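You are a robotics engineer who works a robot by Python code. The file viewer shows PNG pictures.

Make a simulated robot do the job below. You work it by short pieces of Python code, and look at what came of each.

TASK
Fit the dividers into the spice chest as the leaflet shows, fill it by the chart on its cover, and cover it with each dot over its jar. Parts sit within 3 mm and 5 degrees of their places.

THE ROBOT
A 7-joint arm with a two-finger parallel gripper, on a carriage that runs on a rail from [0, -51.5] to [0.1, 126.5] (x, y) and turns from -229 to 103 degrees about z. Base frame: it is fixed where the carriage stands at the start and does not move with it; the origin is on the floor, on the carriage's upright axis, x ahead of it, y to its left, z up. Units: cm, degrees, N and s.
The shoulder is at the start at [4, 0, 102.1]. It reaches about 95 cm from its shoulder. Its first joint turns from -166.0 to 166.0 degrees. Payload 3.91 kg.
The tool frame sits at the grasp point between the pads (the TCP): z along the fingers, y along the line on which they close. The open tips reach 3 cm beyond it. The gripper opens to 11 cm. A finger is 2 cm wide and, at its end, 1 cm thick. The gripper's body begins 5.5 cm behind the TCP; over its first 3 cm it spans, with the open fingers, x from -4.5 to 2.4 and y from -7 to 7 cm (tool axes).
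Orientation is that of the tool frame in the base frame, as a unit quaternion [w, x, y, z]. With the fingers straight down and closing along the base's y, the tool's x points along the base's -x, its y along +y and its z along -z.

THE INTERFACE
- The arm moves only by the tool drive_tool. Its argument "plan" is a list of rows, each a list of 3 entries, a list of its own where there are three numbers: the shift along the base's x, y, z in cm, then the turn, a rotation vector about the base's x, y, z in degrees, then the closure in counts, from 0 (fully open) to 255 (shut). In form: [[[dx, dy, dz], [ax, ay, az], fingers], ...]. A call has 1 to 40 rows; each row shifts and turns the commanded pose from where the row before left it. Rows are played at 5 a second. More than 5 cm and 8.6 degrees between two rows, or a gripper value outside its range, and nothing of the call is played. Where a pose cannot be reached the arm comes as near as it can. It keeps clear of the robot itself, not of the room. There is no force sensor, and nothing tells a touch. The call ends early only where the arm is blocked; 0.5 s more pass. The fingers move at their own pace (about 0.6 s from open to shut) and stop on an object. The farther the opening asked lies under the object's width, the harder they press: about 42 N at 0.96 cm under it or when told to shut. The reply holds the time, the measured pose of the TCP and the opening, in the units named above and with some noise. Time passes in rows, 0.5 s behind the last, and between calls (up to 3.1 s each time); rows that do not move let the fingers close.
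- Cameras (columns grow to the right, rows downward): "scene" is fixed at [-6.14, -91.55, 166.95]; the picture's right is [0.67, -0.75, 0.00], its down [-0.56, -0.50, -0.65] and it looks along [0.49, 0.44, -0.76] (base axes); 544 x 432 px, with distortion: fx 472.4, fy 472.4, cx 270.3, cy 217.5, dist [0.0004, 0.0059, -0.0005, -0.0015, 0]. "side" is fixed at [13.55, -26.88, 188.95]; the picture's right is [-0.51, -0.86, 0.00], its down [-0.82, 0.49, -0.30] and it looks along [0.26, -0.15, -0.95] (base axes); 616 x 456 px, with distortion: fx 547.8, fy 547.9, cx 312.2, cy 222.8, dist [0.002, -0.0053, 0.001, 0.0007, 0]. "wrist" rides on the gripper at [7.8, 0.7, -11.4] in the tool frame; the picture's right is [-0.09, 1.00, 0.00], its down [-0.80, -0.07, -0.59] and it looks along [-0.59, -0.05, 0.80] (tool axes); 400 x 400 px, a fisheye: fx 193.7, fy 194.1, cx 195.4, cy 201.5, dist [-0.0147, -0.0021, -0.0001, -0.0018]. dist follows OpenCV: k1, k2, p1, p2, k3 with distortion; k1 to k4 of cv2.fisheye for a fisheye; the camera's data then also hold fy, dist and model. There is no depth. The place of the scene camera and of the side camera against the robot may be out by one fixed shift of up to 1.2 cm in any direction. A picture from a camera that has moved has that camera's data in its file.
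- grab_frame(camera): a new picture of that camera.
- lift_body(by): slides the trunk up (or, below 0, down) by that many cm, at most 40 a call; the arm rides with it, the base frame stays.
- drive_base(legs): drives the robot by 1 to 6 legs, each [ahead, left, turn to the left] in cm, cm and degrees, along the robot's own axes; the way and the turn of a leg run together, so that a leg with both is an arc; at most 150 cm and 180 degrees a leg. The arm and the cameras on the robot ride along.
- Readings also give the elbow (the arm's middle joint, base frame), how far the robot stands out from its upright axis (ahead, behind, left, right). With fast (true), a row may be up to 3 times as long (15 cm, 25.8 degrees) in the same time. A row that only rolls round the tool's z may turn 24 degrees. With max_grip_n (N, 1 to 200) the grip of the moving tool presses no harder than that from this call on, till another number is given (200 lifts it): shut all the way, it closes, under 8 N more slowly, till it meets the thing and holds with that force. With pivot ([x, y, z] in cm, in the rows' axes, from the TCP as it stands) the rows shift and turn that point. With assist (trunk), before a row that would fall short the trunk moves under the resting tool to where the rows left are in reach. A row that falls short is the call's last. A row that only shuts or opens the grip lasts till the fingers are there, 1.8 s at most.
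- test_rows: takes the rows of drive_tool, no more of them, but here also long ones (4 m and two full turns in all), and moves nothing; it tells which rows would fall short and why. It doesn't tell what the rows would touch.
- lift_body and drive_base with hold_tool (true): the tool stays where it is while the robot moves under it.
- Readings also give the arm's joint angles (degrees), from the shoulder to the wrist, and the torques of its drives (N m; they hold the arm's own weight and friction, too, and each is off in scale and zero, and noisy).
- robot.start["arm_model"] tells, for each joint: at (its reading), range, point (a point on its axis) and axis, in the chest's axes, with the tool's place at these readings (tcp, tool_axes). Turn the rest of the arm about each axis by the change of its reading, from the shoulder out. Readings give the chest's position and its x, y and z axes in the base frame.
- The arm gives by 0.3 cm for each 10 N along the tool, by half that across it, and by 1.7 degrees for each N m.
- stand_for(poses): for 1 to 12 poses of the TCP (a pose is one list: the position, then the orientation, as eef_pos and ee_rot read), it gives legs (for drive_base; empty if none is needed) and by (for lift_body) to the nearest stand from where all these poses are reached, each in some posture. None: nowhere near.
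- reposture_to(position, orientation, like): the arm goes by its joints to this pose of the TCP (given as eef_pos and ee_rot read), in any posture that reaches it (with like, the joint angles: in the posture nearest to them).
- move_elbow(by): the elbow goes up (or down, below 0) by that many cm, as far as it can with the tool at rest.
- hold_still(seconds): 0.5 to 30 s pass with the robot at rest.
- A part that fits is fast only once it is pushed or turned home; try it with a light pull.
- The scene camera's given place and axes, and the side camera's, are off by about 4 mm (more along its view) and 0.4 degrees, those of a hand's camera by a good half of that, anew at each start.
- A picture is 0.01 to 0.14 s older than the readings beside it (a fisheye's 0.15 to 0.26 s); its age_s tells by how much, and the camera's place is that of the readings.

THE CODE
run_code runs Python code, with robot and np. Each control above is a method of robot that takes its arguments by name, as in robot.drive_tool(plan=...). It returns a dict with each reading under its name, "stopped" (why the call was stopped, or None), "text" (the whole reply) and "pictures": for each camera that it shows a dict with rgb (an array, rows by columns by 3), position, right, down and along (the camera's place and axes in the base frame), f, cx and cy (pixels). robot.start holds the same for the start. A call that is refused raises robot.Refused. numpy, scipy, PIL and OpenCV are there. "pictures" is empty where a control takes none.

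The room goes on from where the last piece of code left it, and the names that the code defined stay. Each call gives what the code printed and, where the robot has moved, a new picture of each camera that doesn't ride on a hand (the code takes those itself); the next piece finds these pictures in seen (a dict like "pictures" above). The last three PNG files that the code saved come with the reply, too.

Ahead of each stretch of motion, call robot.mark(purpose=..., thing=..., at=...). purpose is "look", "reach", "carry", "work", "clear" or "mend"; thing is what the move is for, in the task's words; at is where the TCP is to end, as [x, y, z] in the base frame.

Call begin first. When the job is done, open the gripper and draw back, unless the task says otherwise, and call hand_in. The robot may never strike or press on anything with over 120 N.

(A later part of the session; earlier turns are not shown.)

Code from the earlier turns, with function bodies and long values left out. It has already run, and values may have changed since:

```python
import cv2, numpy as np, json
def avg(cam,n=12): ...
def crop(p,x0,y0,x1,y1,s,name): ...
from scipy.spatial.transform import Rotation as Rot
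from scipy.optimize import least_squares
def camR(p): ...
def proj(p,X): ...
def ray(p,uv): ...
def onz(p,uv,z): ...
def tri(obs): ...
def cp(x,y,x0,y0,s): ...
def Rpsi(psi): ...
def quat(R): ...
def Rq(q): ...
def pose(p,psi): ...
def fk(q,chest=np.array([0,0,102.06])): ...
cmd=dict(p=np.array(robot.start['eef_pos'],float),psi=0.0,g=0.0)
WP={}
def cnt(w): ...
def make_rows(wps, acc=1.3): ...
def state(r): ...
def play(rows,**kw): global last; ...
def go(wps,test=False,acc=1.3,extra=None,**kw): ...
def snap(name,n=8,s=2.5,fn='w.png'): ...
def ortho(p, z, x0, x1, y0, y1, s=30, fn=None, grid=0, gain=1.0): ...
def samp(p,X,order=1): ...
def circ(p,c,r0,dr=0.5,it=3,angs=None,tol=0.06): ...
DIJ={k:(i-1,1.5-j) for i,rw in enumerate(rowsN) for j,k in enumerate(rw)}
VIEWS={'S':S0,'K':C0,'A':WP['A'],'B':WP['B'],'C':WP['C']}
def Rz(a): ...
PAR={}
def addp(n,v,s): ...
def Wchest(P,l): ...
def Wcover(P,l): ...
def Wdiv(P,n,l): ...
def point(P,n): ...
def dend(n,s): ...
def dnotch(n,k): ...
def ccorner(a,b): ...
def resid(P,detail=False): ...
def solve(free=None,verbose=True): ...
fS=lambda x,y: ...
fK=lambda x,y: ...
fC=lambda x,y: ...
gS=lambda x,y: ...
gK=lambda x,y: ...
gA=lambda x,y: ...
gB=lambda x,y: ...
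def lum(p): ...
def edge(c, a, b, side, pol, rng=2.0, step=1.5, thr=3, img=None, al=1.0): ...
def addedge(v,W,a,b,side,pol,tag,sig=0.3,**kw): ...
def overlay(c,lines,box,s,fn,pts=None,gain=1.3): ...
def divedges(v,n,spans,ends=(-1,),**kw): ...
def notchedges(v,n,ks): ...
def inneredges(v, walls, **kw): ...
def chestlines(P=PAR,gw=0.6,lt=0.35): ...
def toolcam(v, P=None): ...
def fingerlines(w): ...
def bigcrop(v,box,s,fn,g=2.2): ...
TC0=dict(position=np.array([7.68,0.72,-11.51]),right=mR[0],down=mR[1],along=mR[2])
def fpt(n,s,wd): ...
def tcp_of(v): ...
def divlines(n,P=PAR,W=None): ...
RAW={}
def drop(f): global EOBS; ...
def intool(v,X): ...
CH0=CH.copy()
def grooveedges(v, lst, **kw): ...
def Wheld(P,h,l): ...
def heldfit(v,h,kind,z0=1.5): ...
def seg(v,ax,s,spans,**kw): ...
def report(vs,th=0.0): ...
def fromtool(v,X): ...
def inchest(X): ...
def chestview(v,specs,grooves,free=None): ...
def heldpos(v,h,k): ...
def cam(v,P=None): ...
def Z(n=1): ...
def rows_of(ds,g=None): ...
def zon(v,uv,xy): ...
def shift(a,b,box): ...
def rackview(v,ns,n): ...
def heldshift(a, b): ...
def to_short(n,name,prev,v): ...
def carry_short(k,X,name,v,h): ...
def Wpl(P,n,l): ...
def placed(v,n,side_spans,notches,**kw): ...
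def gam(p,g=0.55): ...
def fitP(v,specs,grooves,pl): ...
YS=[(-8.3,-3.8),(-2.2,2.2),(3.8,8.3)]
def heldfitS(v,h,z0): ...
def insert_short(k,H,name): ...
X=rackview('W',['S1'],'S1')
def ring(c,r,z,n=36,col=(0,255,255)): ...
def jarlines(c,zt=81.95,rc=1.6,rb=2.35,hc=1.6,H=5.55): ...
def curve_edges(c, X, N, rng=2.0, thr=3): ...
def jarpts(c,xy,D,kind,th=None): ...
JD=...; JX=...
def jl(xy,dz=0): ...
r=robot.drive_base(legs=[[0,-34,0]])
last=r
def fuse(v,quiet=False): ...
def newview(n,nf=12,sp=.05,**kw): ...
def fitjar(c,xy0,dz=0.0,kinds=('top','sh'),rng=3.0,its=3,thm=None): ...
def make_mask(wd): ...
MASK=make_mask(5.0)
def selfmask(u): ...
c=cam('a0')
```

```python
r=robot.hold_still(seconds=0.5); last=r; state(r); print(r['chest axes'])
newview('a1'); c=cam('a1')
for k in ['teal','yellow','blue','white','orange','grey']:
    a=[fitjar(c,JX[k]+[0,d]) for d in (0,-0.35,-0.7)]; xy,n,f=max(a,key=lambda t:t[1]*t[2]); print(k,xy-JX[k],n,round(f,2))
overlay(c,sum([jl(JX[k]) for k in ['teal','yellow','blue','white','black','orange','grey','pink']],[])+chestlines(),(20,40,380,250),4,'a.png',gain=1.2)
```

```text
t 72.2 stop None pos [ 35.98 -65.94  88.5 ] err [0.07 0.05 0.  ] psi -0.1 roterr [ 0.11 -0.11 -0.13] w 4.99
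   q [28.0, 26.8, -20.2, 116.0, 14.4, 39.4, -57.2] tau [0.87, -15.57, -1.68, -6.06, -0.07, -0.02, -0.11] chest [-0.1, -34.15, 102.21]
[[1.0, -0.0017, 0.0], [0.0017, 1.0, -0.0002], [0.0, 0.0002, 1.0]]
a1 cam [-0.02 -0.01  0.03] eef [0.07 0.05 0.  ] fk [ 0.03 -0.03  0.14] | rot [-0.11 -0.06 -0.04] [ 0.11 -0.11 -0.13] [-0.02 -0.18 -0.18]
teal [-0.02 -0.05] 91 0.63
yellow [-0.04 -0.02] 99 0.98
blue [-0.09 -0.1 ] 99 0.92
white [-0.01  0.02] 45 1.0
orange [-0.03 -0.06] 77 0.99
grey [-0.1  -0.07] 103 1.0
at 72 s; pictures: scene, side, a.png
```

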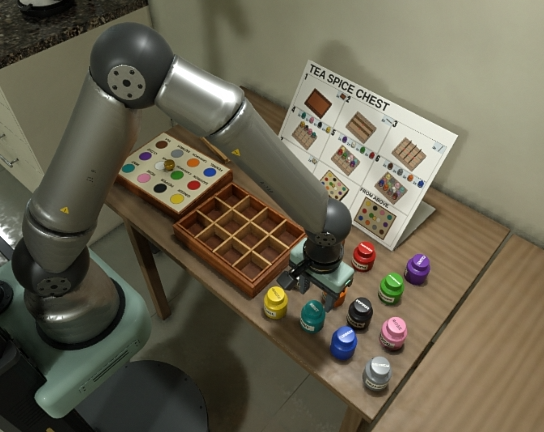

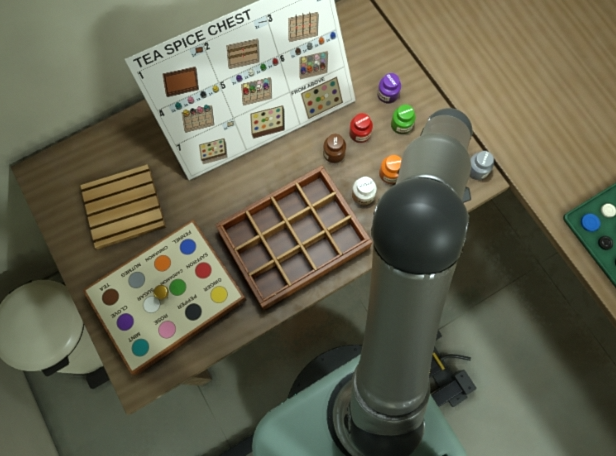

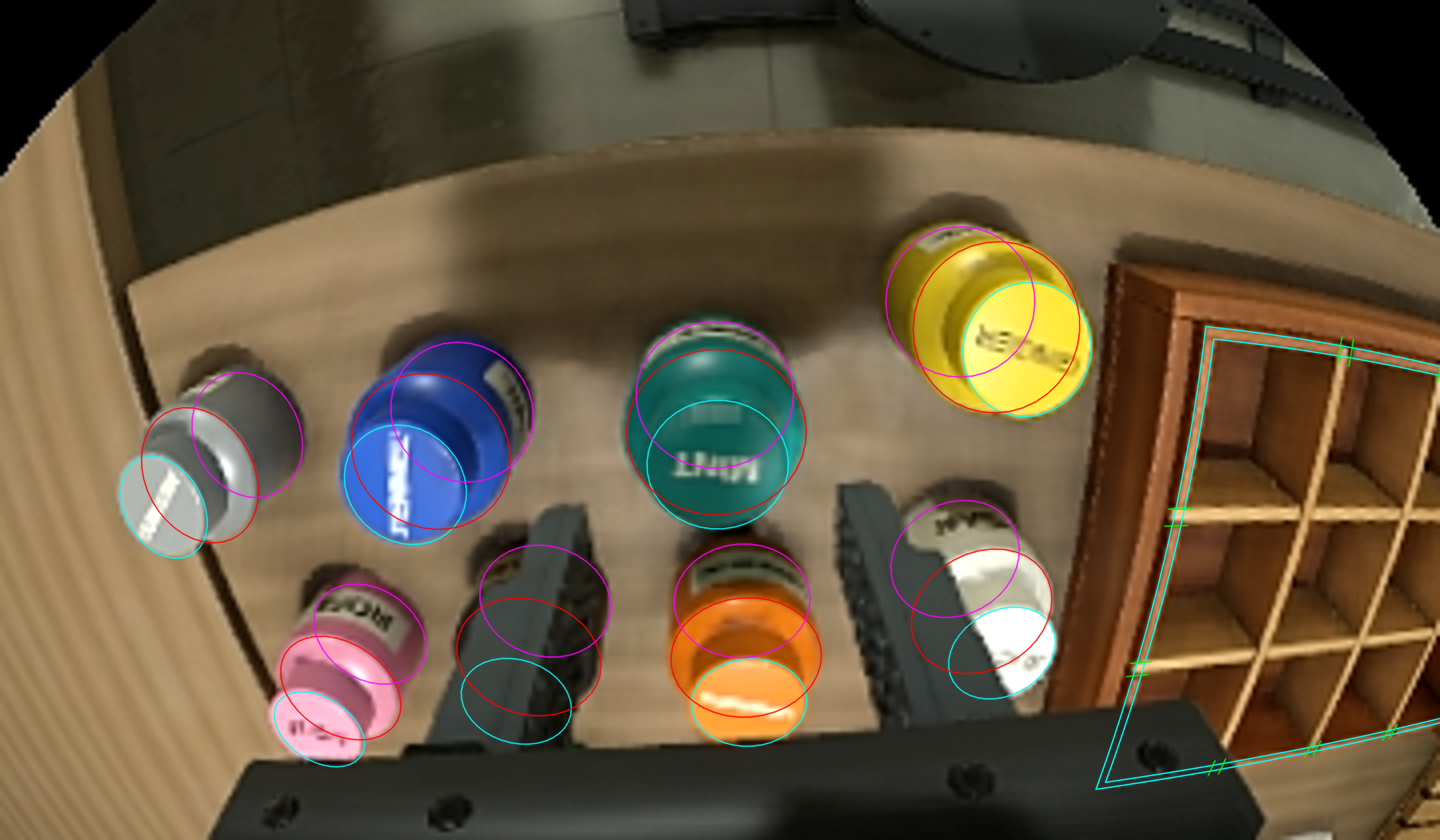

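```python
NAME=dict(teal='mint',pink='rose',black='pepper',yellow='ginger',purple='clove',white='sugar',green='cardamom',red='saffron',brown='tea',grey='nutmeg',orange='cinnamon',blue='fennel')
CELL={k:np.array([-i*6.04,-j*6.035-0.02,0]) for k,(i,j) in DIJ.items()}
print({k:Wchest(PAR,v)[:2] for k,v in CELL.items()})
ZG=83.4; ZP=83.72; ZC=90.9; OFF={}
def at_jar(k):
    v='g'+k; newview(v,nf=8); c=cam(v); xy,n,f=fitjar(c,JX[k]); X=intool(v,np.r_[xy,JD['zt']])
    print('jar',k,'moved',xy-JX[k],n,round(f,2),'in tool',X); OFF[k]=X
    overlay(c,jl(xy),(120,90,280,235),4,'a.png',gain=1.3); return X,f
def carry(k,direct=False):
    nm=NAME[k]+' jar'; r=play([[[0,0,0],[0,0,0],int(cnt(2.7))]])
    assert 3.1<r['width']<3.75
    tg=Wchest(PAR,CELL[k]); tg[0]+=OFF[k][0]-0.02; tg[1]-=0.04; tg[2]=88.3; s=cmd['p'].copy()
    robot.mark(purpose='carry',thing=nm,at=[tg[0],tg[1],ZP])
    wps=[dict(p=[s[0],s[1],ZC+0.6],v=3.2,r=2.4),dict(p=[tg[0],tg[1],ZC+0.6],psi=0,r=2.2)]
    if direct: go(wps+[dict(p=tg,v=2.2,r=0.5),dict(p=[tg[0],tg[1],ZP+0.5],v=1.6,r=0.2),dict(p=[tg[0],tg[1],ZP],v=0.5)],extra=Z(1))
    else: go(wps+[dict(p=tg,v=2.2)],extra=Z(2))
tg=np.r_[JX['teal']+[-0.04,-0.06],ZG]
go([dict(p=tg,v=2,psi=0)],extra=Z(2))
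X,f=at_jar('teal')
assert abs(X[0])<0.3 and abs(X[1])<0.3
carry('teal')
newview('hteal')
c=cam('hteal'); xy,n,f=fitjar(c,fromtool('hteal',OFF['teal']*[1,0,1])[:2],dz=fromtool('hteal',OFF['teal'])[2]-JD['zt'],kinds=('sh',)); print(inchest(np.r_[xy,80])-CELL['teal'],n,f)
overlay(c,chestlines()+jl(xy,fromtool('hteal',OFF['teal'])[2]-JD['zt']),(60,0,380,240),4,'b.png',gain=1.3)
```

```text
{'teal': array([ 47.8 , -48.69]), 'pink': array([ 47.81, -42.66]), 'black': array([ 47.81, -36.62]), 'yellow': array([ 47.81, -30.59]), 'purple': array([ 41.76, -48.69]), 'white': array([ 41.77, -42.66]), 'green': array([ 41.77, -36.62]), 'red': array([ 41.77, -30.59]), 'brown': array([ 35.72, -48.69]), 'grey': array([ 35.73, -42.65]), 'orange': array([ 35.73, -36.62]), 'blue': array([ 35.73, -30.58])}
code7:35: RuntimeWarning: divide by zero encountered in divide
  T=np.r_[0,np.cumsum(ds/(0.5*(vs[1:]+vs[:-1])))]
Traceback (most recent call last):
  File "code44", line 19, in <module>
    go([dict(p=tg,v=2,psi=0)],extra=Z(2))
    ~~^^^^^^^^^^^^^^^^^^^^^^^^^^^^^^^^^^^
  File "code7", line 52, in go
    rows,S=make_rows(wps,acc)
           ~~~~~~~~~^^^^^^^^^
  File "code7", line 36, in make_rows
    N=max(1,int(np.ceil(T[-1]-0.15))); tt=np.linspace(0,T[-1],N+1)
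            ~~~^^^^^^^^^^^^^^^^^^^^^
OverflowError: cannot convert float infinity to integer
at 72 s; pictures: none, as the robot has not moved
```

```python
go([dict(p=tg,v=2.0,psi=0)],extra=Z(2))
X,f=at_jar('teal')
assert abs(X[0])<0.3 and abs(X[1])<0.3
carry('teal')
newview('hteal')
c=cam('hteal'); xy,n,f=fitjar(c,fromtool('hteal',OFF['teal']*[1,0,1])[:2],dz=fromtool('hteal',OFF['teal'])[2]-JD['zt'],kinds=('sh',)); print(inchest(np.r_[xy,80])-CELL['teal'],n,f)
overlay(c,chestlines()+jl(xy,fromtool('hteal',OFF['teal'])[2]-JD['zt']),(60,0,380,240),4,'b.png',gain=1.3)
```

```text
t 73.5 stop None pos [ 35.94 -65.9   83.49] err [0.01 0.05 0.09] psi -0.0 roterr [ 0.11 -0.11 -0.23] w 4.99
   q [30.5, 32.6, -17.2, 117.0, 17.4, 32.6, -59.7] tau [0.7, -17.13, -1.66, -4.97, -0.05, -0.04, -0.1] chest [-0.1, -34.2, 102.21]
gteal cam [ 0.06  0.04 -0.13] eef [0.01 0.05 0.09] fk [ 0.02 -0.09  0.11] | rot [-0.06 -0.25 -0.17] [ 0.11 -0.11 -0.23] [-0.06 -0.2  -0.27]
jar teal moved [0.1  0.03] 81 0.73 in tool [-0.1   0.11  1.52]
t 74.1 stop None pos [ 35.99 -65.9   83.45] err [0.06 0.05 0.05] psi -0.0 roterr [ 0.23 -0.11 -0.23] w 3.46
   q [30.5, 32.5, -17.2, 117.0, 17.4, 32.9, -59.7] tau [1.25, -14.75, -1.32, -4.95, -0.01, -0.22, -0.15] chest [-0.11, -34.19, 102.21]
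t 77.2 stop None pos [ 47.99 -48.69  88.23] err [ 0.31  0.04 -0.07] psi 0.0 roterr [ 0.11 -0.23 -0.23] w 3.46
   q [5.6, 27.7, -15.4, 114.1, 11.3, 39.5, -27.9] tau [1.07, -16.82, -1.66, -5.89, -0.14, -0.08, -0.11] chest [-0.1, -34.19, 102.21]
hteal cam [ 0.06  0.12 -0.09] eef [ 0.31  0.04 -0.07] fk [ 0.07 -0.01  0.04] | rot [-0.11 -0.25 -0.19] [ 0.11 -0.23 -0.23] [ 0.03 -0.12 -0.25]
[ 0.05  0.02 -0.75] 22 0.6363636363636364
at 77 s; pictures: scene, side, a.png, b.png
```

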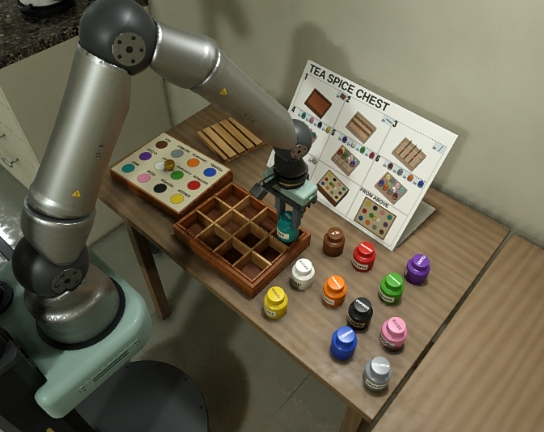

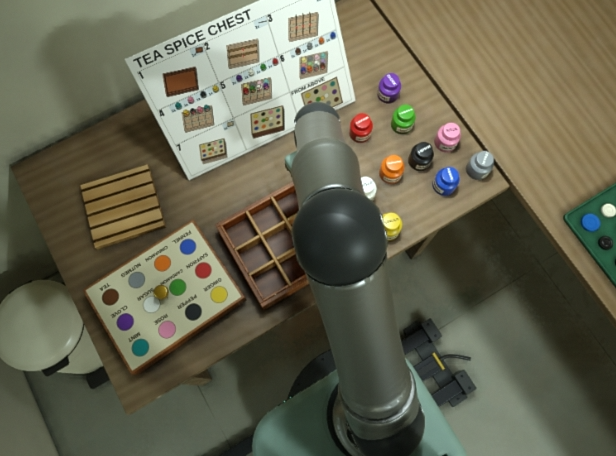

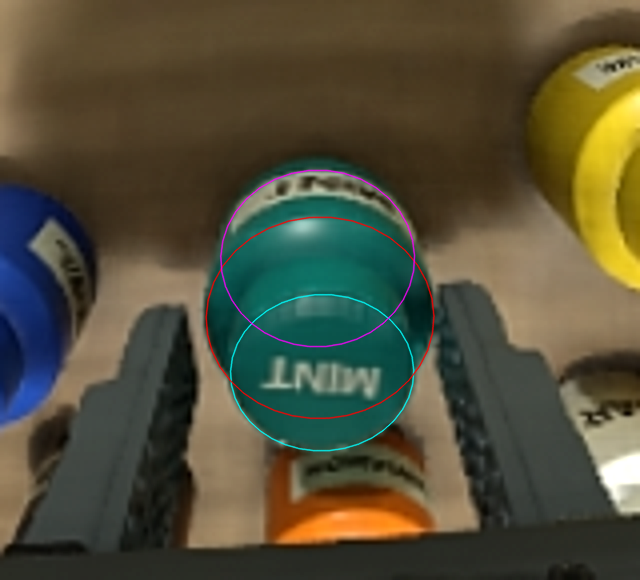

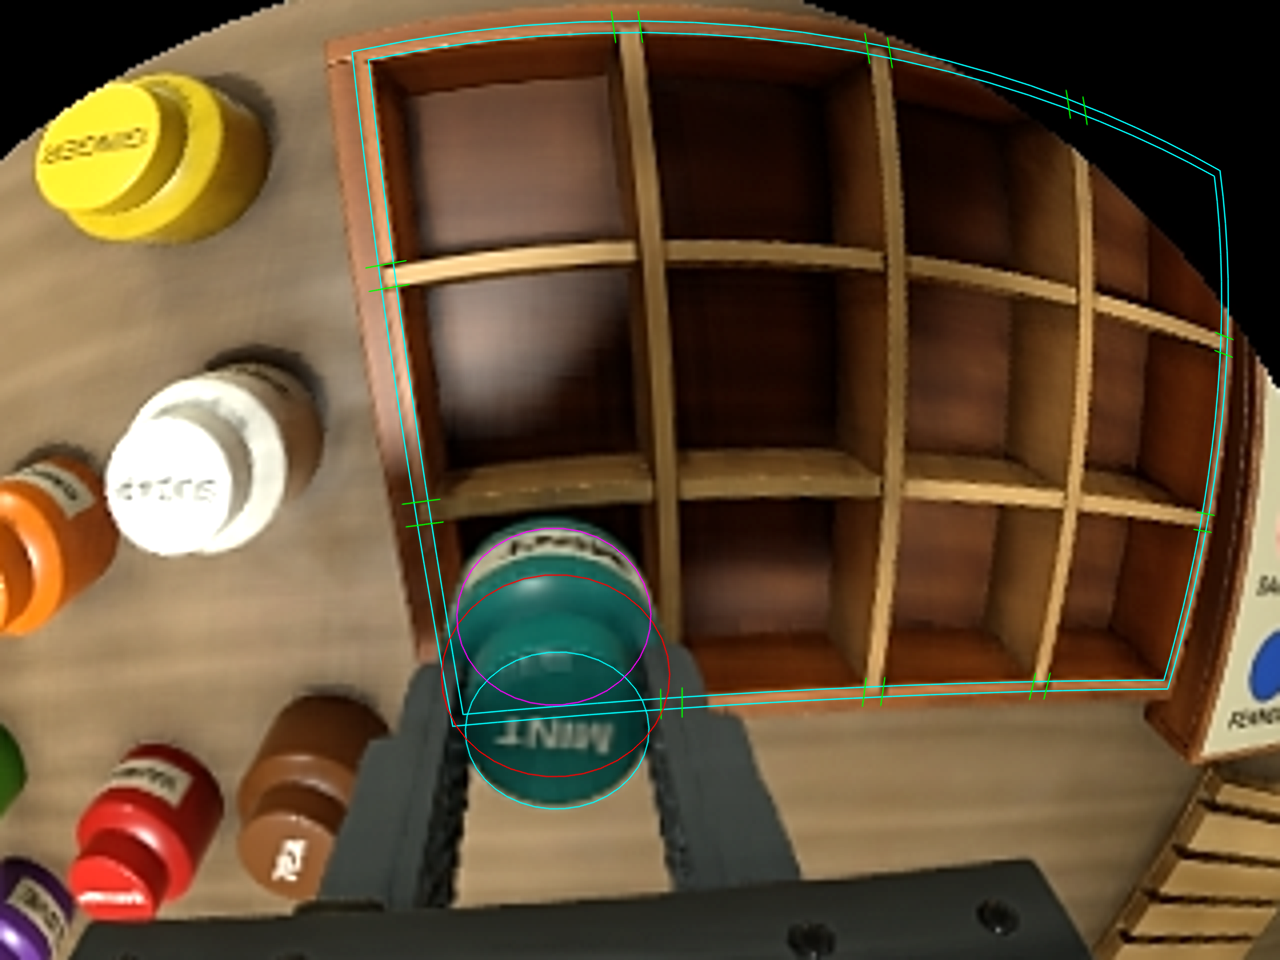

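```python
CS=[(-11.3,-6.8),(-5.3,-.8),(.8,5.3),(6.8,11.3)]
fitP('hteal',[('y',-1,YS[:2]),('y',1,YS[1:]),('x',-1,CS[:2]),('x',1,CS[2:])],[],[('P2',[(1,CS),(-1,CS)],[]),('P1',[(1,CS[1:])],[])])
report(['hteal'],0.3)
# bottom arc and radius from jars seen from several sides
meas=[]
for v,k in [('a1','yellow'),('a1','blue'),('a1','grey'),('a1','teal'),('hteal','yellow'),('hteal','white'),('P','yellow'),('P','white'),('gteal','yellow'),('gteal','teal')]:
    c=cam(v); xy,n,f=fitjar(c,JX[k],rng=2); az=np.arctan2(c['position'][1]-xy[1],c['position'][0]-xy[0]); th=az+np.radians(np.arange(-70,71,5.))
    B=lambda r,z,xy=xy,th=th:np.c_[xy[0]+r*np.cos(th),xy[1]+r*np.sin(th),np.full(len(th),z)]
    u,nn,ok=curve_edges(c,B(2.5,76.25),None,rng=2.0,thr=2); meas.append((c,B,u,nn,ok)); print(v,k,xy-JX[k],round(f,2),ok.sum())
s=least_squares(lambda x:np.concatenate([((proj(c,B(*x))-u)*nn).sum(1)[ok] for c,B,u,nn,ok in meas]),[2.5,76.25],loss='cauchy',f_scale=0.4); print(s.x,np.median(np.abs(s.fun)))
def jarheld(v,k):
    T=dict(cam('T'),rgb=VIEWS[v]['rgb']); F=np.diag([-1.,1,-1])  # upright copy of the tool frame
    c=dict(T,position=F@T['position'],right=F@T['right'],down=F@T['down'],along=F@T['along']); zt=-OFF[k][2]; xy=np.array([-OFF[k][0],0.])
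    def pts(x):
        th=np.radians(np.arange(110,251,5.)); t2=np.radians(np.arange(-65,66,5.))
        return np.c_[x[0]+RB*np.cos(th),x[1]+RB*np.sin(th),np.full(len(th),zt-HJ)],np.c_[x[0]+JD['rc']*np.cos(t2),x[1]+JD['rc']*np.sin(t2),np.full(len(t2),zt)]
    for it in range(2):
        m=[curve_edges(c,P,None,rng=2.5,thr=2) for P in pts(xy)]
        s=least_squares(lambda x:np.concatenate([((proj(c,P)-u)*nn).sum(1)[ok] for P,(u,nn,ok) in zip(pts(x),m)]),xy,loss='cauchy',f_scale=0.4); xy=s.x
    print('in hand',xy,[round(float(np.median(((proj(c,P)-u)*nn).sum(1)[ok])),2) for P,(u,nn,ok) in zip(pts(xy),m)])
    return inchest(fromtool(v,F@np.r_[xy,zt-HJ]))-CELL[k]
RB=s.x[0]; HJ=JD['zt']-s.x[1]
print(jarheld('hteal','teal'))
```

```text
chi2/n 0.07004454509688086
chi2/n 0.07002066526138395
chteal [-0.02  0.01  0.    0.04 -0.15  0.06]
[]
a1 yellow [-0.04 -0.02] 0.98 29
a1 blue [-0.09 -0.1 ] 0.92 29
a1 grey [-0.1  -0.07] 1.0 27
a1 teal [-0.02 -0.05] 0.63 25
hteal yellow [-0.    0.02] 0.98 29
hteal white [-0.02  0.01] 0.97 29
P yellow [0.   0.01] 0.99 24
P white [-0.02 -0.  ] 1.0 24
gteal yellow [0.02 0.08] 0.83 28
gteal teal [0.1  0.03] 0.73 28
[ 2.48 75.9 ] 0.23966145068465214
in hand [-0.05 -0.01] [1.3, 0.08]
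[-0.03 -0.08 -0.02]
at 77 s; pictures: none, as the robot has not moved
```

```python
go([dict(p=[cmd['p'][0]+0.03,cmd['p'][1]+0.07,87.9],v=1.0,r=0.2),dict(p=[cmd['p'][0]+0.03,cmd['p'][1]+0.07,84.2],v=1.3)],extra=Z(1))
t0=last['joint torques']
for i in range(3):
    r=play(rows_of([[0,0,-.2],[0,0,0]]))
    if r['joint torques'][1]-t0[1]>1.5 or r['joint torques'][3]-t0[3]>0.9: break
newview('iteal'); print(cmd)
overlay(cam('iteal'),chestlines(),(60,0,380,240),4,'b.png',gain=1.3)
```

```text
t 78.3 stop None pos [ 47.76 -48.61  84.49] err [0.05 0.05 0.29] psi 0.0 roterr [ 0.11 -0.11 -0.23] w 3.46
   q [5.8, 32.1, -15.3, 114.7, 14.5, 34.9, -30.7] tau [0.5, -12.28, -1.28, -4.16, -0.12, -0.34, -0.05] chest [-0.15, -34.19, 102.2]
t 78.8 stop None pos [ 47.76 -48.61  84.49] err [0.05 0.05 0.49] psi 0.0 roterr [ 0.11 -0.11 -0.23] w 3.46
   q [5.8, 32.1, -15.3, 114.7, 14.5, 34.9, -30.7] tau [0.4, -11.26, -1.59, -3.12, -0.25, -0.39, -0.09] chest [-0.09, -34.11, 102.19]
iteal cam [ 0.03 -0.04  0.47] eef [0.05 0.05 0.49] fk [ 0.12 -0.03  0.62] | rot [ 0.08 -0.15 -0.17] [ 0.11 -0.11 -0.23] [ 0.12 -0.17 -0.21]
{'p': array([ 47.71, -48.66,  84.  ]), 'psi': 0.0, 'g': 192}
at 79 s; pictures: scene, side, b.png
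```

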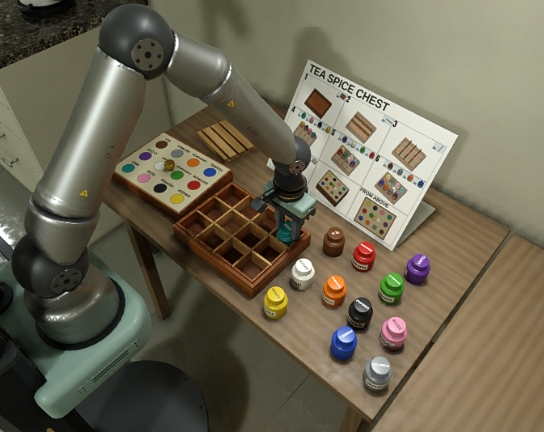

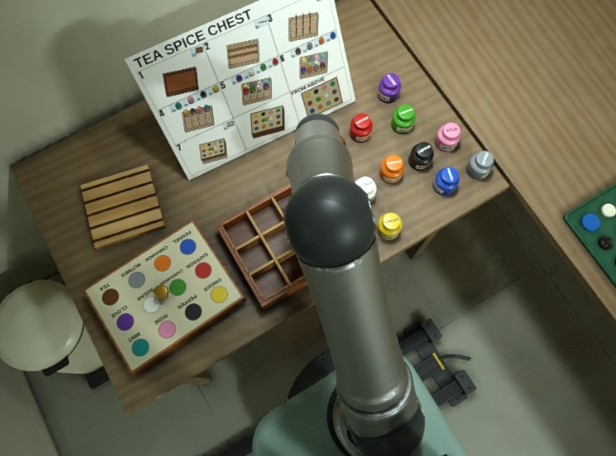

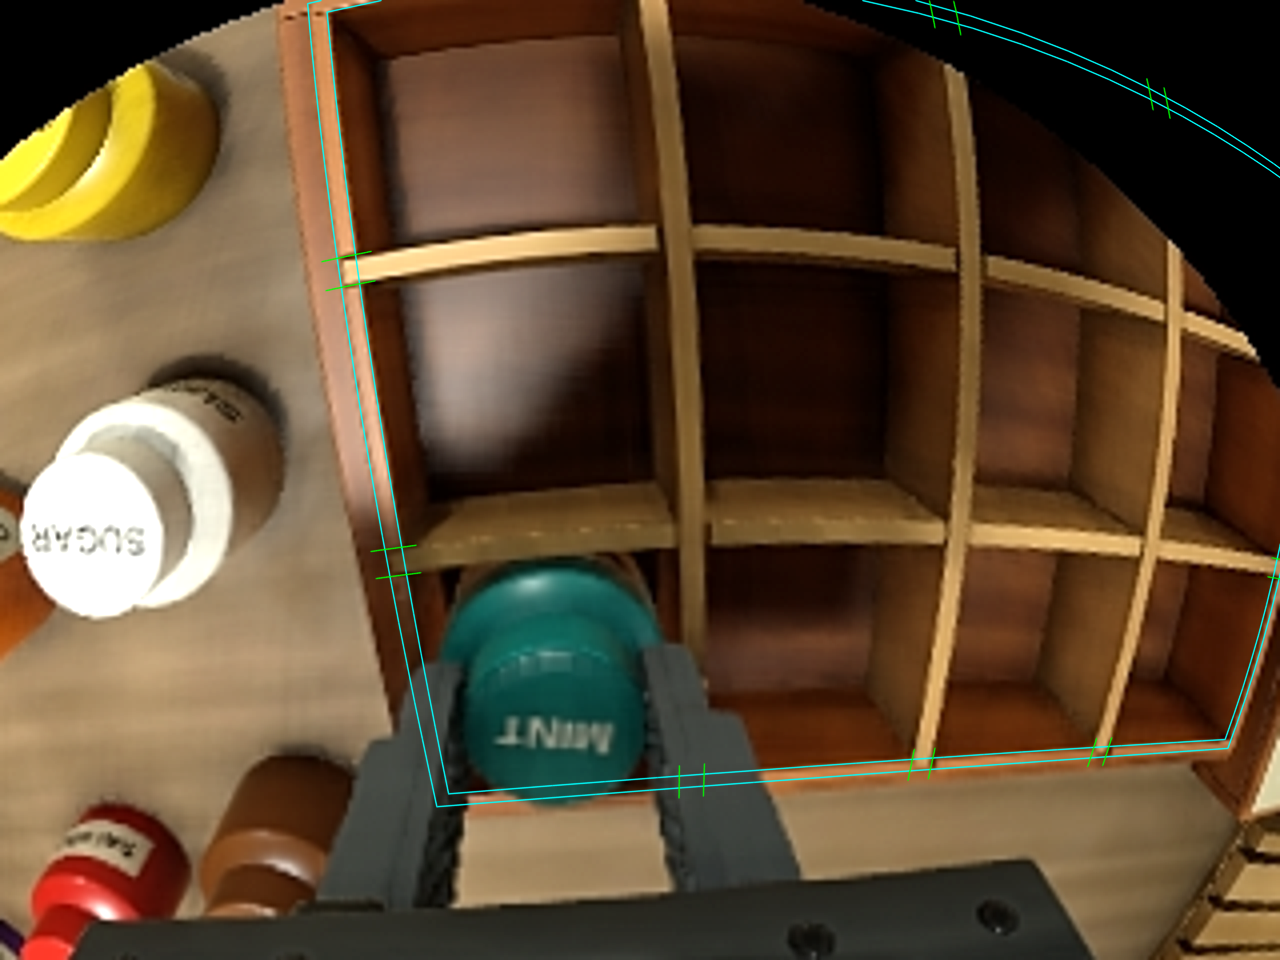

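```python
ZP=84.38; ZC=92.2; HJ=6.15; RB=2.46
def next_jar(k,prev,dz=0.05):
    robot.mark(purpose='clear',thing=NAME[prev]+' jar',at=[cmd['p'][0],cmd['p'][1],87])
    play(rows_of([[0,0,dz]],int(cnt(4.9))))
    tg=np.r_[JX[k]+[-0.02,-0.03],ZG]; s=cmd['p'].copy()
    robot.mark(purpose='reach',thing=NAME[k]+' jar',at=tg.tolist())
    go([dict(p=[s[0],s[1],88.6],r=2.2,w=5.0),dict(p=[tg[0],tg[1],88.2],r=2.4),dict(p=tg,v=2.0)],extra=Z(2))
    return at_jar(k)
def carry(k,direct=False):
    nm=NAME[k]+' jar'; r=play([[[0,0,0],[0,0,0],int(cnt(2.7))]])
    assert 3.1<r['width']<3.75
    tg=Wchest(PAR,CELL[k]); tg[0]+=OFF[k][0]+0.0; tg[1]+=0.0; tg[2]=88.9; s=cmd['p'].copy()
    robot.mark(purpose='carry',thing=nm,at=[tg[0],tg[1],ZP])
    wps=[dict(p=[s[0],s[1],ZC],v=3.4,r=2.4),dict(p=[tg[0],tg[1],ZC],psi=0,r=2.3)]
    if direct: go(wps+[dict(p=tg,v=1.8,r=0.3),dict(p=[tg[0],tg[1],87.9],v=1.0,r=0.3),dict(p=[tg[0],tg[1],ZP+0.5],v=1.5,r=0.2),dict(p=[tg[0],tg[1],ZP],v=0.5)],extra=Z(1))
    else: go(wps+[dict(p=tg,v=2.2)],extra=Z(2))
def hovercheck(k,specs,pl):
    v='h'+k; newview(v); fitP(v,specs,[],pl); report([v],0.4); e=jarheld(v,k); print('offset',e)
    overlay(cam(v),chestlines(),(20,0,380,240),3,'b.png',gain=1.3); return e
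play(rows_of([[0,0,.4]]))
X,f=next_jar('pink','teal')
assert abs(X[0])<0.3 and abs(X[1])<0.3
carry('pink')
e=hovercheck('pink',[('y',-1,YS[:2]),('y',1,YS[1:]),('x',-1,CS[1:3]),('x',1,CS[3:])],[('P2',[(1,CS),(-1,CS)],[]),('P1',[(1,CS[2:])],[])])
```

```text
t 79.2 stop None pos [ 47.77 -48.61  84.5 ] err [0.06 0.05 0.1 ] psi 0.0 roterr [ 0.11 -0.11 -0.23] w 3.46
   q [5.8, 32.0, -15.3, 114.8, 14.4, 34.9, -30.6] tau [0.49, -16.29, -1.52, -4.87, -0.23, -0.23, -0.1] chest [-0.04, -34.12, 102.15]
t 79.8 stop None pos [ 47.72 -48.71  84.43] err [ 0.01 -0.05 -0.02] psi 0.0 roterr [ 0.11 -0.11 -0.23] w 4.96
   q [5.9, 32.1, -15.2, 114.9, 14.5, 34.7, -30.7] tau [0.6, -17.23, -1.55, -5.3, -0.15, -0.14, -0.06] chest [-0.04, -34.12, 102.17]
t 83.7 stop None pos [ 43.91 -80.28  83.4 ] err [0.1  0.14 0.  ] psi 0.0 roterr [ 0.11 -0.11 -0.23] w 4.96
   q [39.1, 50.0, -15.9, 81.4, 16.0, 50.8, -59.6] tau [0.78, -23.1, -2.44, -7.02, -0.12, -0.05, -0.11] chest [-0.12, -34.12, 102.18]
gpink cam [ 0.06  0.01 -0.07] eef [0.1  0.14 0.  ] fk [-0.02  0.13  0.03] | rot [-0.02 -0.12 -0.13] [ 0.11 -0.11 -0.23] [ 0.13 -0.17 -0.24]
jar pink moved [-0.05  0.11] 84 0.75 in tool [0.06 0.03 1.47]
t 84.3 stop None pos [ 43.92 -80.29  83.63] err [0.11 0.13 0.23] psi 0.0 roterr [ 0.11 -0.11 -0.23] w 3.46
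   q [39.1, 50.0, -15.9, 81.3, 16.0, 51.0, -59.6] tau [1.17, -21.06, -1.85, -6.73, -0.05, -0.11, -0.11] chest [-0.13, -34.11, 102.18]
t 88.2 stop None pos [ 47.86 -42.58  88.9 ] err [-0.01  0.08  0.  ] psi 0.0 roterr [ 0.11 -0.11 -0.23] w 3.46
   q [-1.1, 25.4, -14.2, 116.7, 9.9, 39.0, -19.4] tau [0.84, -16.24, -1.32, -6.41, -0.06, -0.03, -0.13] chest [-0.12, -34.12, 102.18]
hpink cam [ 0.15 -0.01  0.04] eef [-0.01  0.08  0.  ] fk [-0.05  0.13 -0.05] | rot [ 0.06 -0.17 -0.2 ] [ 0.11 -0.11 -0.23] [ 0.17 -0.03 -0.19]
chi2/n 0.07091758965040165
chi2/n 0.07009824548994266
chpink [-0.02  0.04  0.06  0.   -0.11  0.08]
[]
in hand [-0.16 -0.03] [0.04, 0.03]
offset [-0.01  0.01  0.5 ]
at 88 s; pictures: scene, side, a.png, b.png
```

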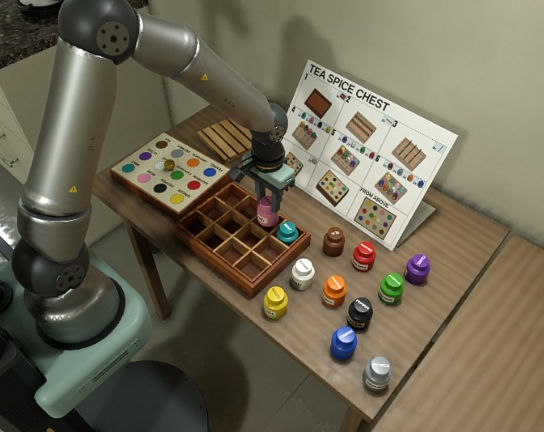

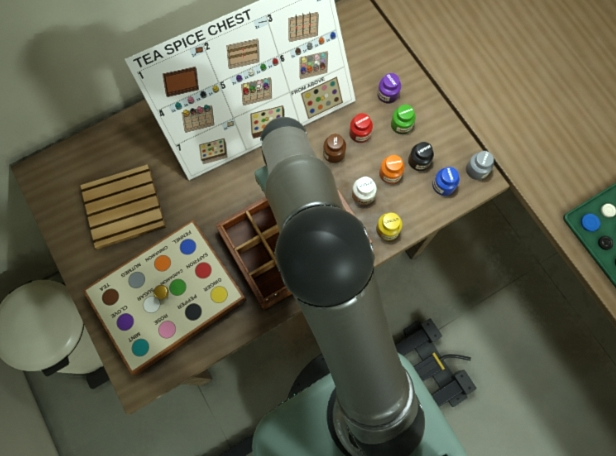

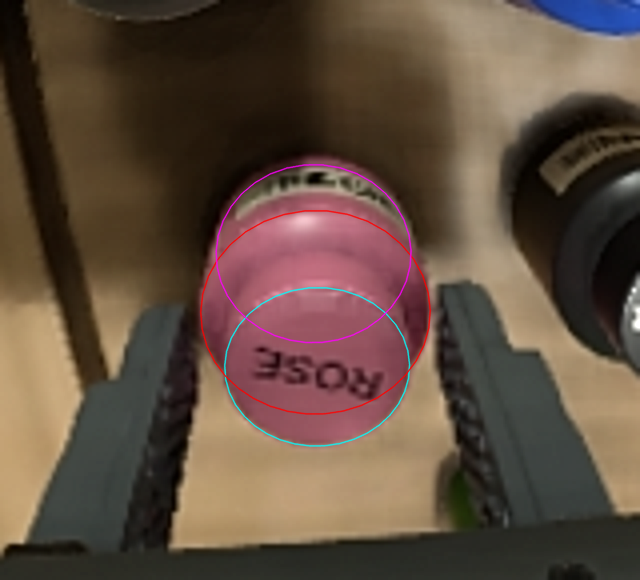

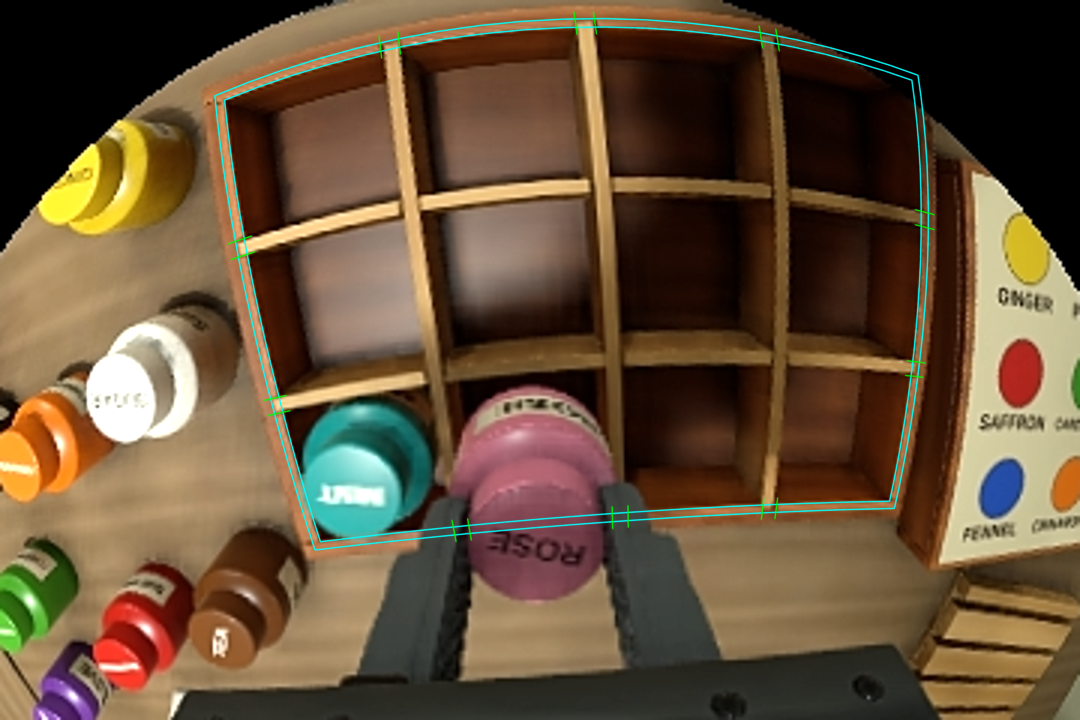

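```python
p=cmd['p'].copy()
go([dict(p=[p[0],p[1],87.9],v=1.0,r=0.3),dict(p=[p[0],p[1],ZP+0.5],v=1.5,r=0.2),dict(p=[p[0],p[1],ZP],v=0.5)],extra=Z(1))
def seated(k,show='b.png'):
    dzz=last['eef_pos'][2]-ZP; print('seat',k,round(dzz,2)); assert last['stopped'] is None and dzz<0.45
    v='i'+k; newview(v,nf=6); c=cam(v); X=fromtool(v,OFF[k]*[1,0,1]); print('cap in cell',inchest(X)-CELL[k])
    overlay(c,chestlines(),(20,0,380,240),3,show,gain=1.3)
seated('pink')
def do_jar(k,prev,show='b.png'):
    X,f=next_jar(k,prev)
    assert abs(X[0])<0.35 and abs(X[1])<0.35
    carry(k,True); seated(k,show)
do_jar('black','pink')
```

```text
t 89.5 stop None pos [ 47.93 -42.61  84.66] err [0.06 0.05 0.28] psi 0.0 roterr [ 0.23 -0.11 -0.23] w 3.46
   q [0.7, 30.4, -12.3, 117.5, 11.9, 33.1, -21.3] tau [0.72, -14.02, -0.63, -4.86, -0.09, -0.22, -0.07] chest [-0.15, -34.12, 102.19]
seat pink 0.28
ipink cam [-0.07  0.04  0.09] eef [0.06 0.05 0.28] fk [0.02 0.03 0.19] | rot [ 0.21 -0.17 -0.16] [ 0.23 -0.11 -0.23] [ 0.24 -0.21 -0.14]
cap in cell [0.01 0.04 2.35]
t 90.1 stop None pos [ 47.93 -42.75  84.38] err [ 0.06 -0.09 -0.05] psi 0.0 roterr [ 0.23 -0.11 -0.34] w 4.97
   q [0.8, 30.5, -12.3, 117.6, 12.0, 33.1, -21.3] tau [0.3, -16.88, -1.57, -4.91, -0.14, -0.09, -0.06] chest [-0.12, -34.11, 102.17]
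t 94.0 stop None pos [ 43.07 -72.83  83.37] err [-0.02 -0.02 -0.03] psi 0.0 roterr [ 0.23 -0.11 -0.23] w 4.97
   q [34.6, 42.5, -14.0, 96.1, 14.1, 43.2, -55.2] tau [0.93, -20.87, -2.09, -6.58, -0.03, -0.04, -0.11] chest [-0.12, -34.12, 102.13]
gblack cam [ 0.08 -0.01 -0.05] eef [-0.02 -0.02 -0.03] fk [-0.09 -0.07  0.04] | rot [ 0.19 -0.07 -0.24] [ 0.23 -0.11 -0.23] [ 0.18 -0.09 -0.3 ]
jar black moved [-0.07  0.03] 86 0.76 in tool [0.03 0.1  1.47]
t 95.1 stop None pos [ 43.15 -72.76  83.57] err [0.06 0.05 0.17] psi 0.0 roterr [ 0.11 -0.11 -0.34] w 3.44
   q [34.4, 42.4, -14.1, 96.2, 14.1, 43.3, -55.1] tau [0.43, -19.72, -2.07, -5.79, -0.19, -0.22, -0.07] chest [-0.13, -34.11, 102.14]
t 99.6 stop None pos [ 47.86 -36.49  84.56] err [0.02 0.13 0.18] psi 0.0 roterr [ 0.   -0.23 -0.23] w 3.44
   q [-5.4, 29.3, -10.2, 119.1, 9.4, 32.1, -11.3] tau [0.25, -14.46, -0.93, -4.23, -0.05, -0.06, -0.06] chest [-0.03, -34.06, 102.13]
seat black 0.18
iblack cam [0.08 0.01 0.14] eef [0.02 0.13 0.18] fk [0.11 0.04 0.21] | rot [ 0.01 -0.11 -0.29] [ 0.   -0.23 -0.23] [-0.01 -0.24 -0.28]
cap in cell [0.08 0.05 2.34]
at 100 s; pictures: scene, side, a.png, b.png
```

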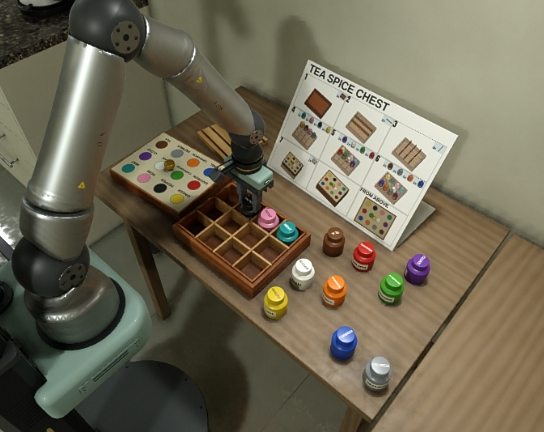

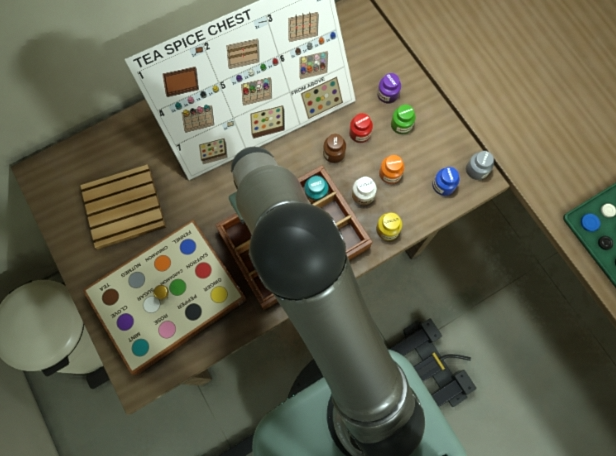

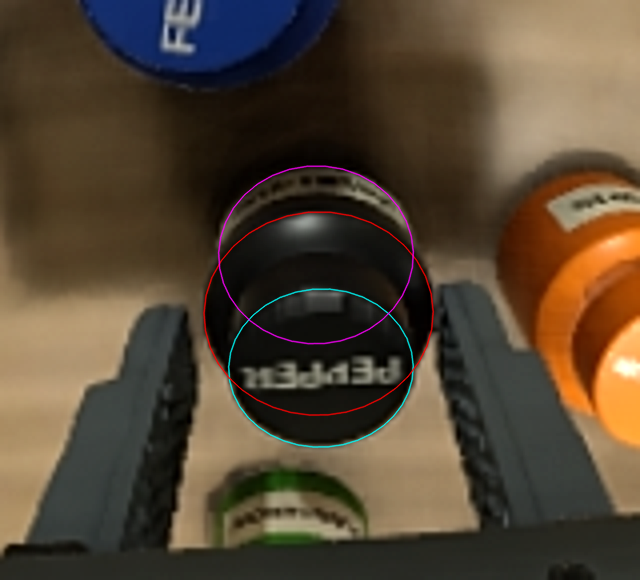

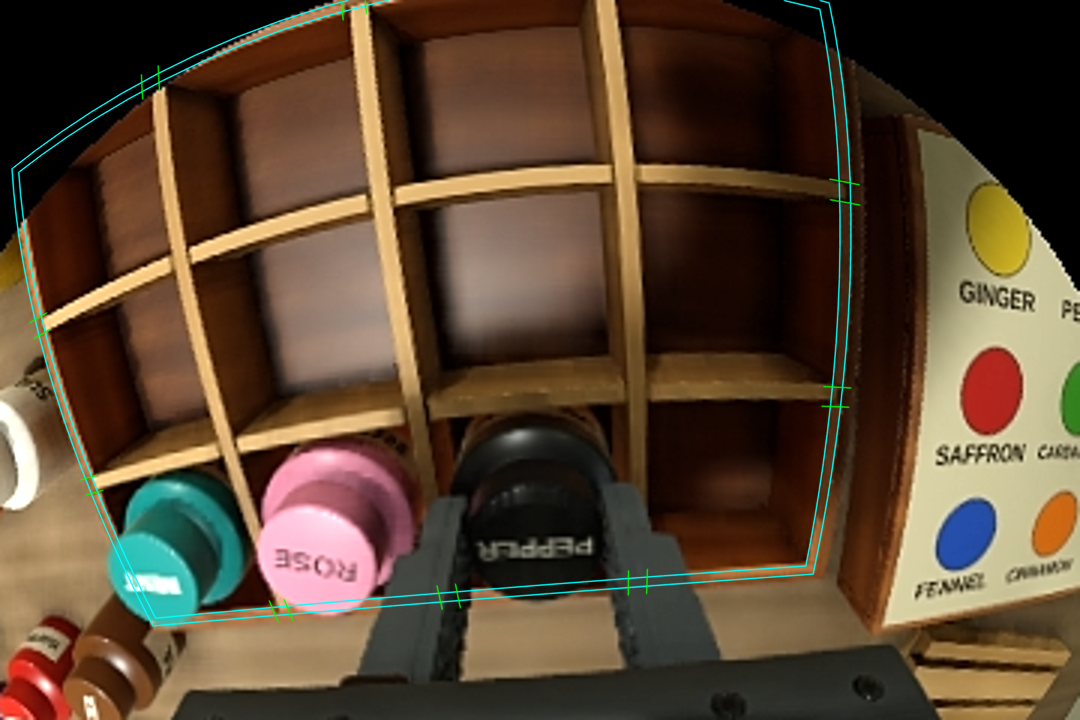

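```python
ZP=84.45
do_jar('yellow','black','b.png')
do_jar('purple','yellow','c.png')
```

```text
t 100.2 stop None pos [ 47.96 -36.48  84.47] err [0.12 0.14 0.04] psi 0.0 roterr [ 0.   -0.23 -0.23] w 4.95
   q [-5.5, 29.4, -10.2, 119.1, 9.4, 32.0, -11.2] tau [1.1, -16.57, -0.52, -5.38, 0.0, 0.0, -0.13] chest [-0.01, -34.07, 102.11]
t 103.9 stop None pos [ 33.39 -57.96  83.43] err [0.17 0.04 0.03] psi 0.0 roterr [ 0.   -0.23 -0.23] w 4.95
   q [28.0, 25.2, -12.5, 130.7, 12.9, 25.0, -50.9] tau [0.62, -14.54, -0.89, -4.55, -0.07, -0.04, -0.06] chest [-0.01, -34.07, 102.11]
gyellow cam [ 0.04 -0.    0.02] eef [0.17 0.04 0.03] fk [0.1  0.08 0.06] | rot [-0.02 -0.15 -0.24] [ 0.   -0.23 -0.23] [-0.02 -0.22 -0.25]
jar yellow moved [0.13 0.09] 84 0.65 in tool [-0.04  0.07  1.51]
t 104.5 stop None pos [ 33.2  -58.1   83.48] err [-0.02 -0.1   0.08] psi 0.0 roterr [ 0.   -0.23 -0.23] w 3.46
   q [27.9, 25.1, -12.6, 130.7, 12.9, 25.1, -50.9] tau [1.03, -12.94, -0.2, -4.17, 0.09, -0.13, -0.11] chest [-0.02, -34.06, 102.11]
t 108.8 stop None pos [ 47.79 -30.43  84.54] err [0.02 0.16 0.09] psi 0.0 roterr [ 0.   -0.34 -0.11] w 3.46
   q [-9.6, 29.2, -5.7, 119.2, 5.3, 31.7, 0.3] tau [1.55, -15.44, -0.61, -4.06, -0.11, 0.04, -0.13] chest [0.01, -34.17, 102.3]
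seat yellow 0.09
iyellow cam [ 0.17 -0.14  0.02] eef [0.02 0.16 0.09] fk [0.05 0.02 0.14] | rot [ 0.01 -0.24 -0.33] [ 0.   -0.34 -0.11] [ 0.01 -0.13 -0.28]
cap in cell [0.08 0.01 2.29]
t 109.4 stop None pos [ 47.76 -30.45  84.53] err [-0.01  0.14  0.03] psi 0.0 roterr [ 0.   -0.34 -0.11] w 4.96
   q [-9.6, 29.1, -5.7, 119.3, 5.3, 31.6, 0.2] tau [0.62, -16.02, -1.04, -5.83, -0.06, -0.02, -0.08] chest [0.02, -34.18, 102.3]
t 114.0 stop None pos [ 60.77 -76.03  83.37] err [ 0.05  0.   -0.03] psi 0.0 roterr [ 0.   -0.34 -0.23] w 4.96
   q [33.8, 65.1, -6.5, 48.7, 6.6, 66.3, -39.0] tau [0.75, -26.23, -0.84, -8.15, -0.05, -0.03, -0.1] chest [0.02, -34.18, 102.3]
gpurple cam [ 0.11 -0.05 -0.04] eef [ 0.05  0.   -0.03] fk [ 0.08 -0.09  0.12] | rot [-0.04 -0.31 -0.2 ] [ 0.   -0.34 -0.23] [ 0.01 -0.23 -0.29]
jar purple moved [0.01 0.01] 82 0.77 in tool [0.05 0.1  1.51]
t 115.0 stop None pos [ 60.91 -75.89  83.5 ] err [0.19 0.14 0.1 ] psi 0.0 roterr [-0.23 -0.23 -0.34] w 3.47
   q [33.6, 64.9, -6.6, 48.7, 6.5, 66.3, -38.9] tau [1.26, -23.49, -0.8, -7.06, -0.04, -0.18, -0.16] chest [0.0, -34.16, 102.3]
t 119.3 stop None pos [ 41.93 -48.53  84.6 ] err [0.11 0.16 0.15] psi 0.0 roterr [ 0.   -0.11 -0.23] w 3.47
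   q [15.6, 25.7, -6.1, 125.5, 5.5, 29.0, -25.7] tau [0.68, -12.53, -0.91, -4.0, -0.15, -0.35, -0.07] chest [-0.04, -34.06, 102.17]
seat purple 0.15
ipurple cam [-0.    0.04  0.16] eef [0.11 0.16 0.15] fk [0.   0.1  0.25] | rot [-0.01 -0.13 -0.21] [ 0.   -0.11 -0.23] [ 0.   -0.05 -0.31]
cap in cell [0.03 0.1  2.39]
at 119 s; pictures: scene, side, b.png, a.png, c.png
```

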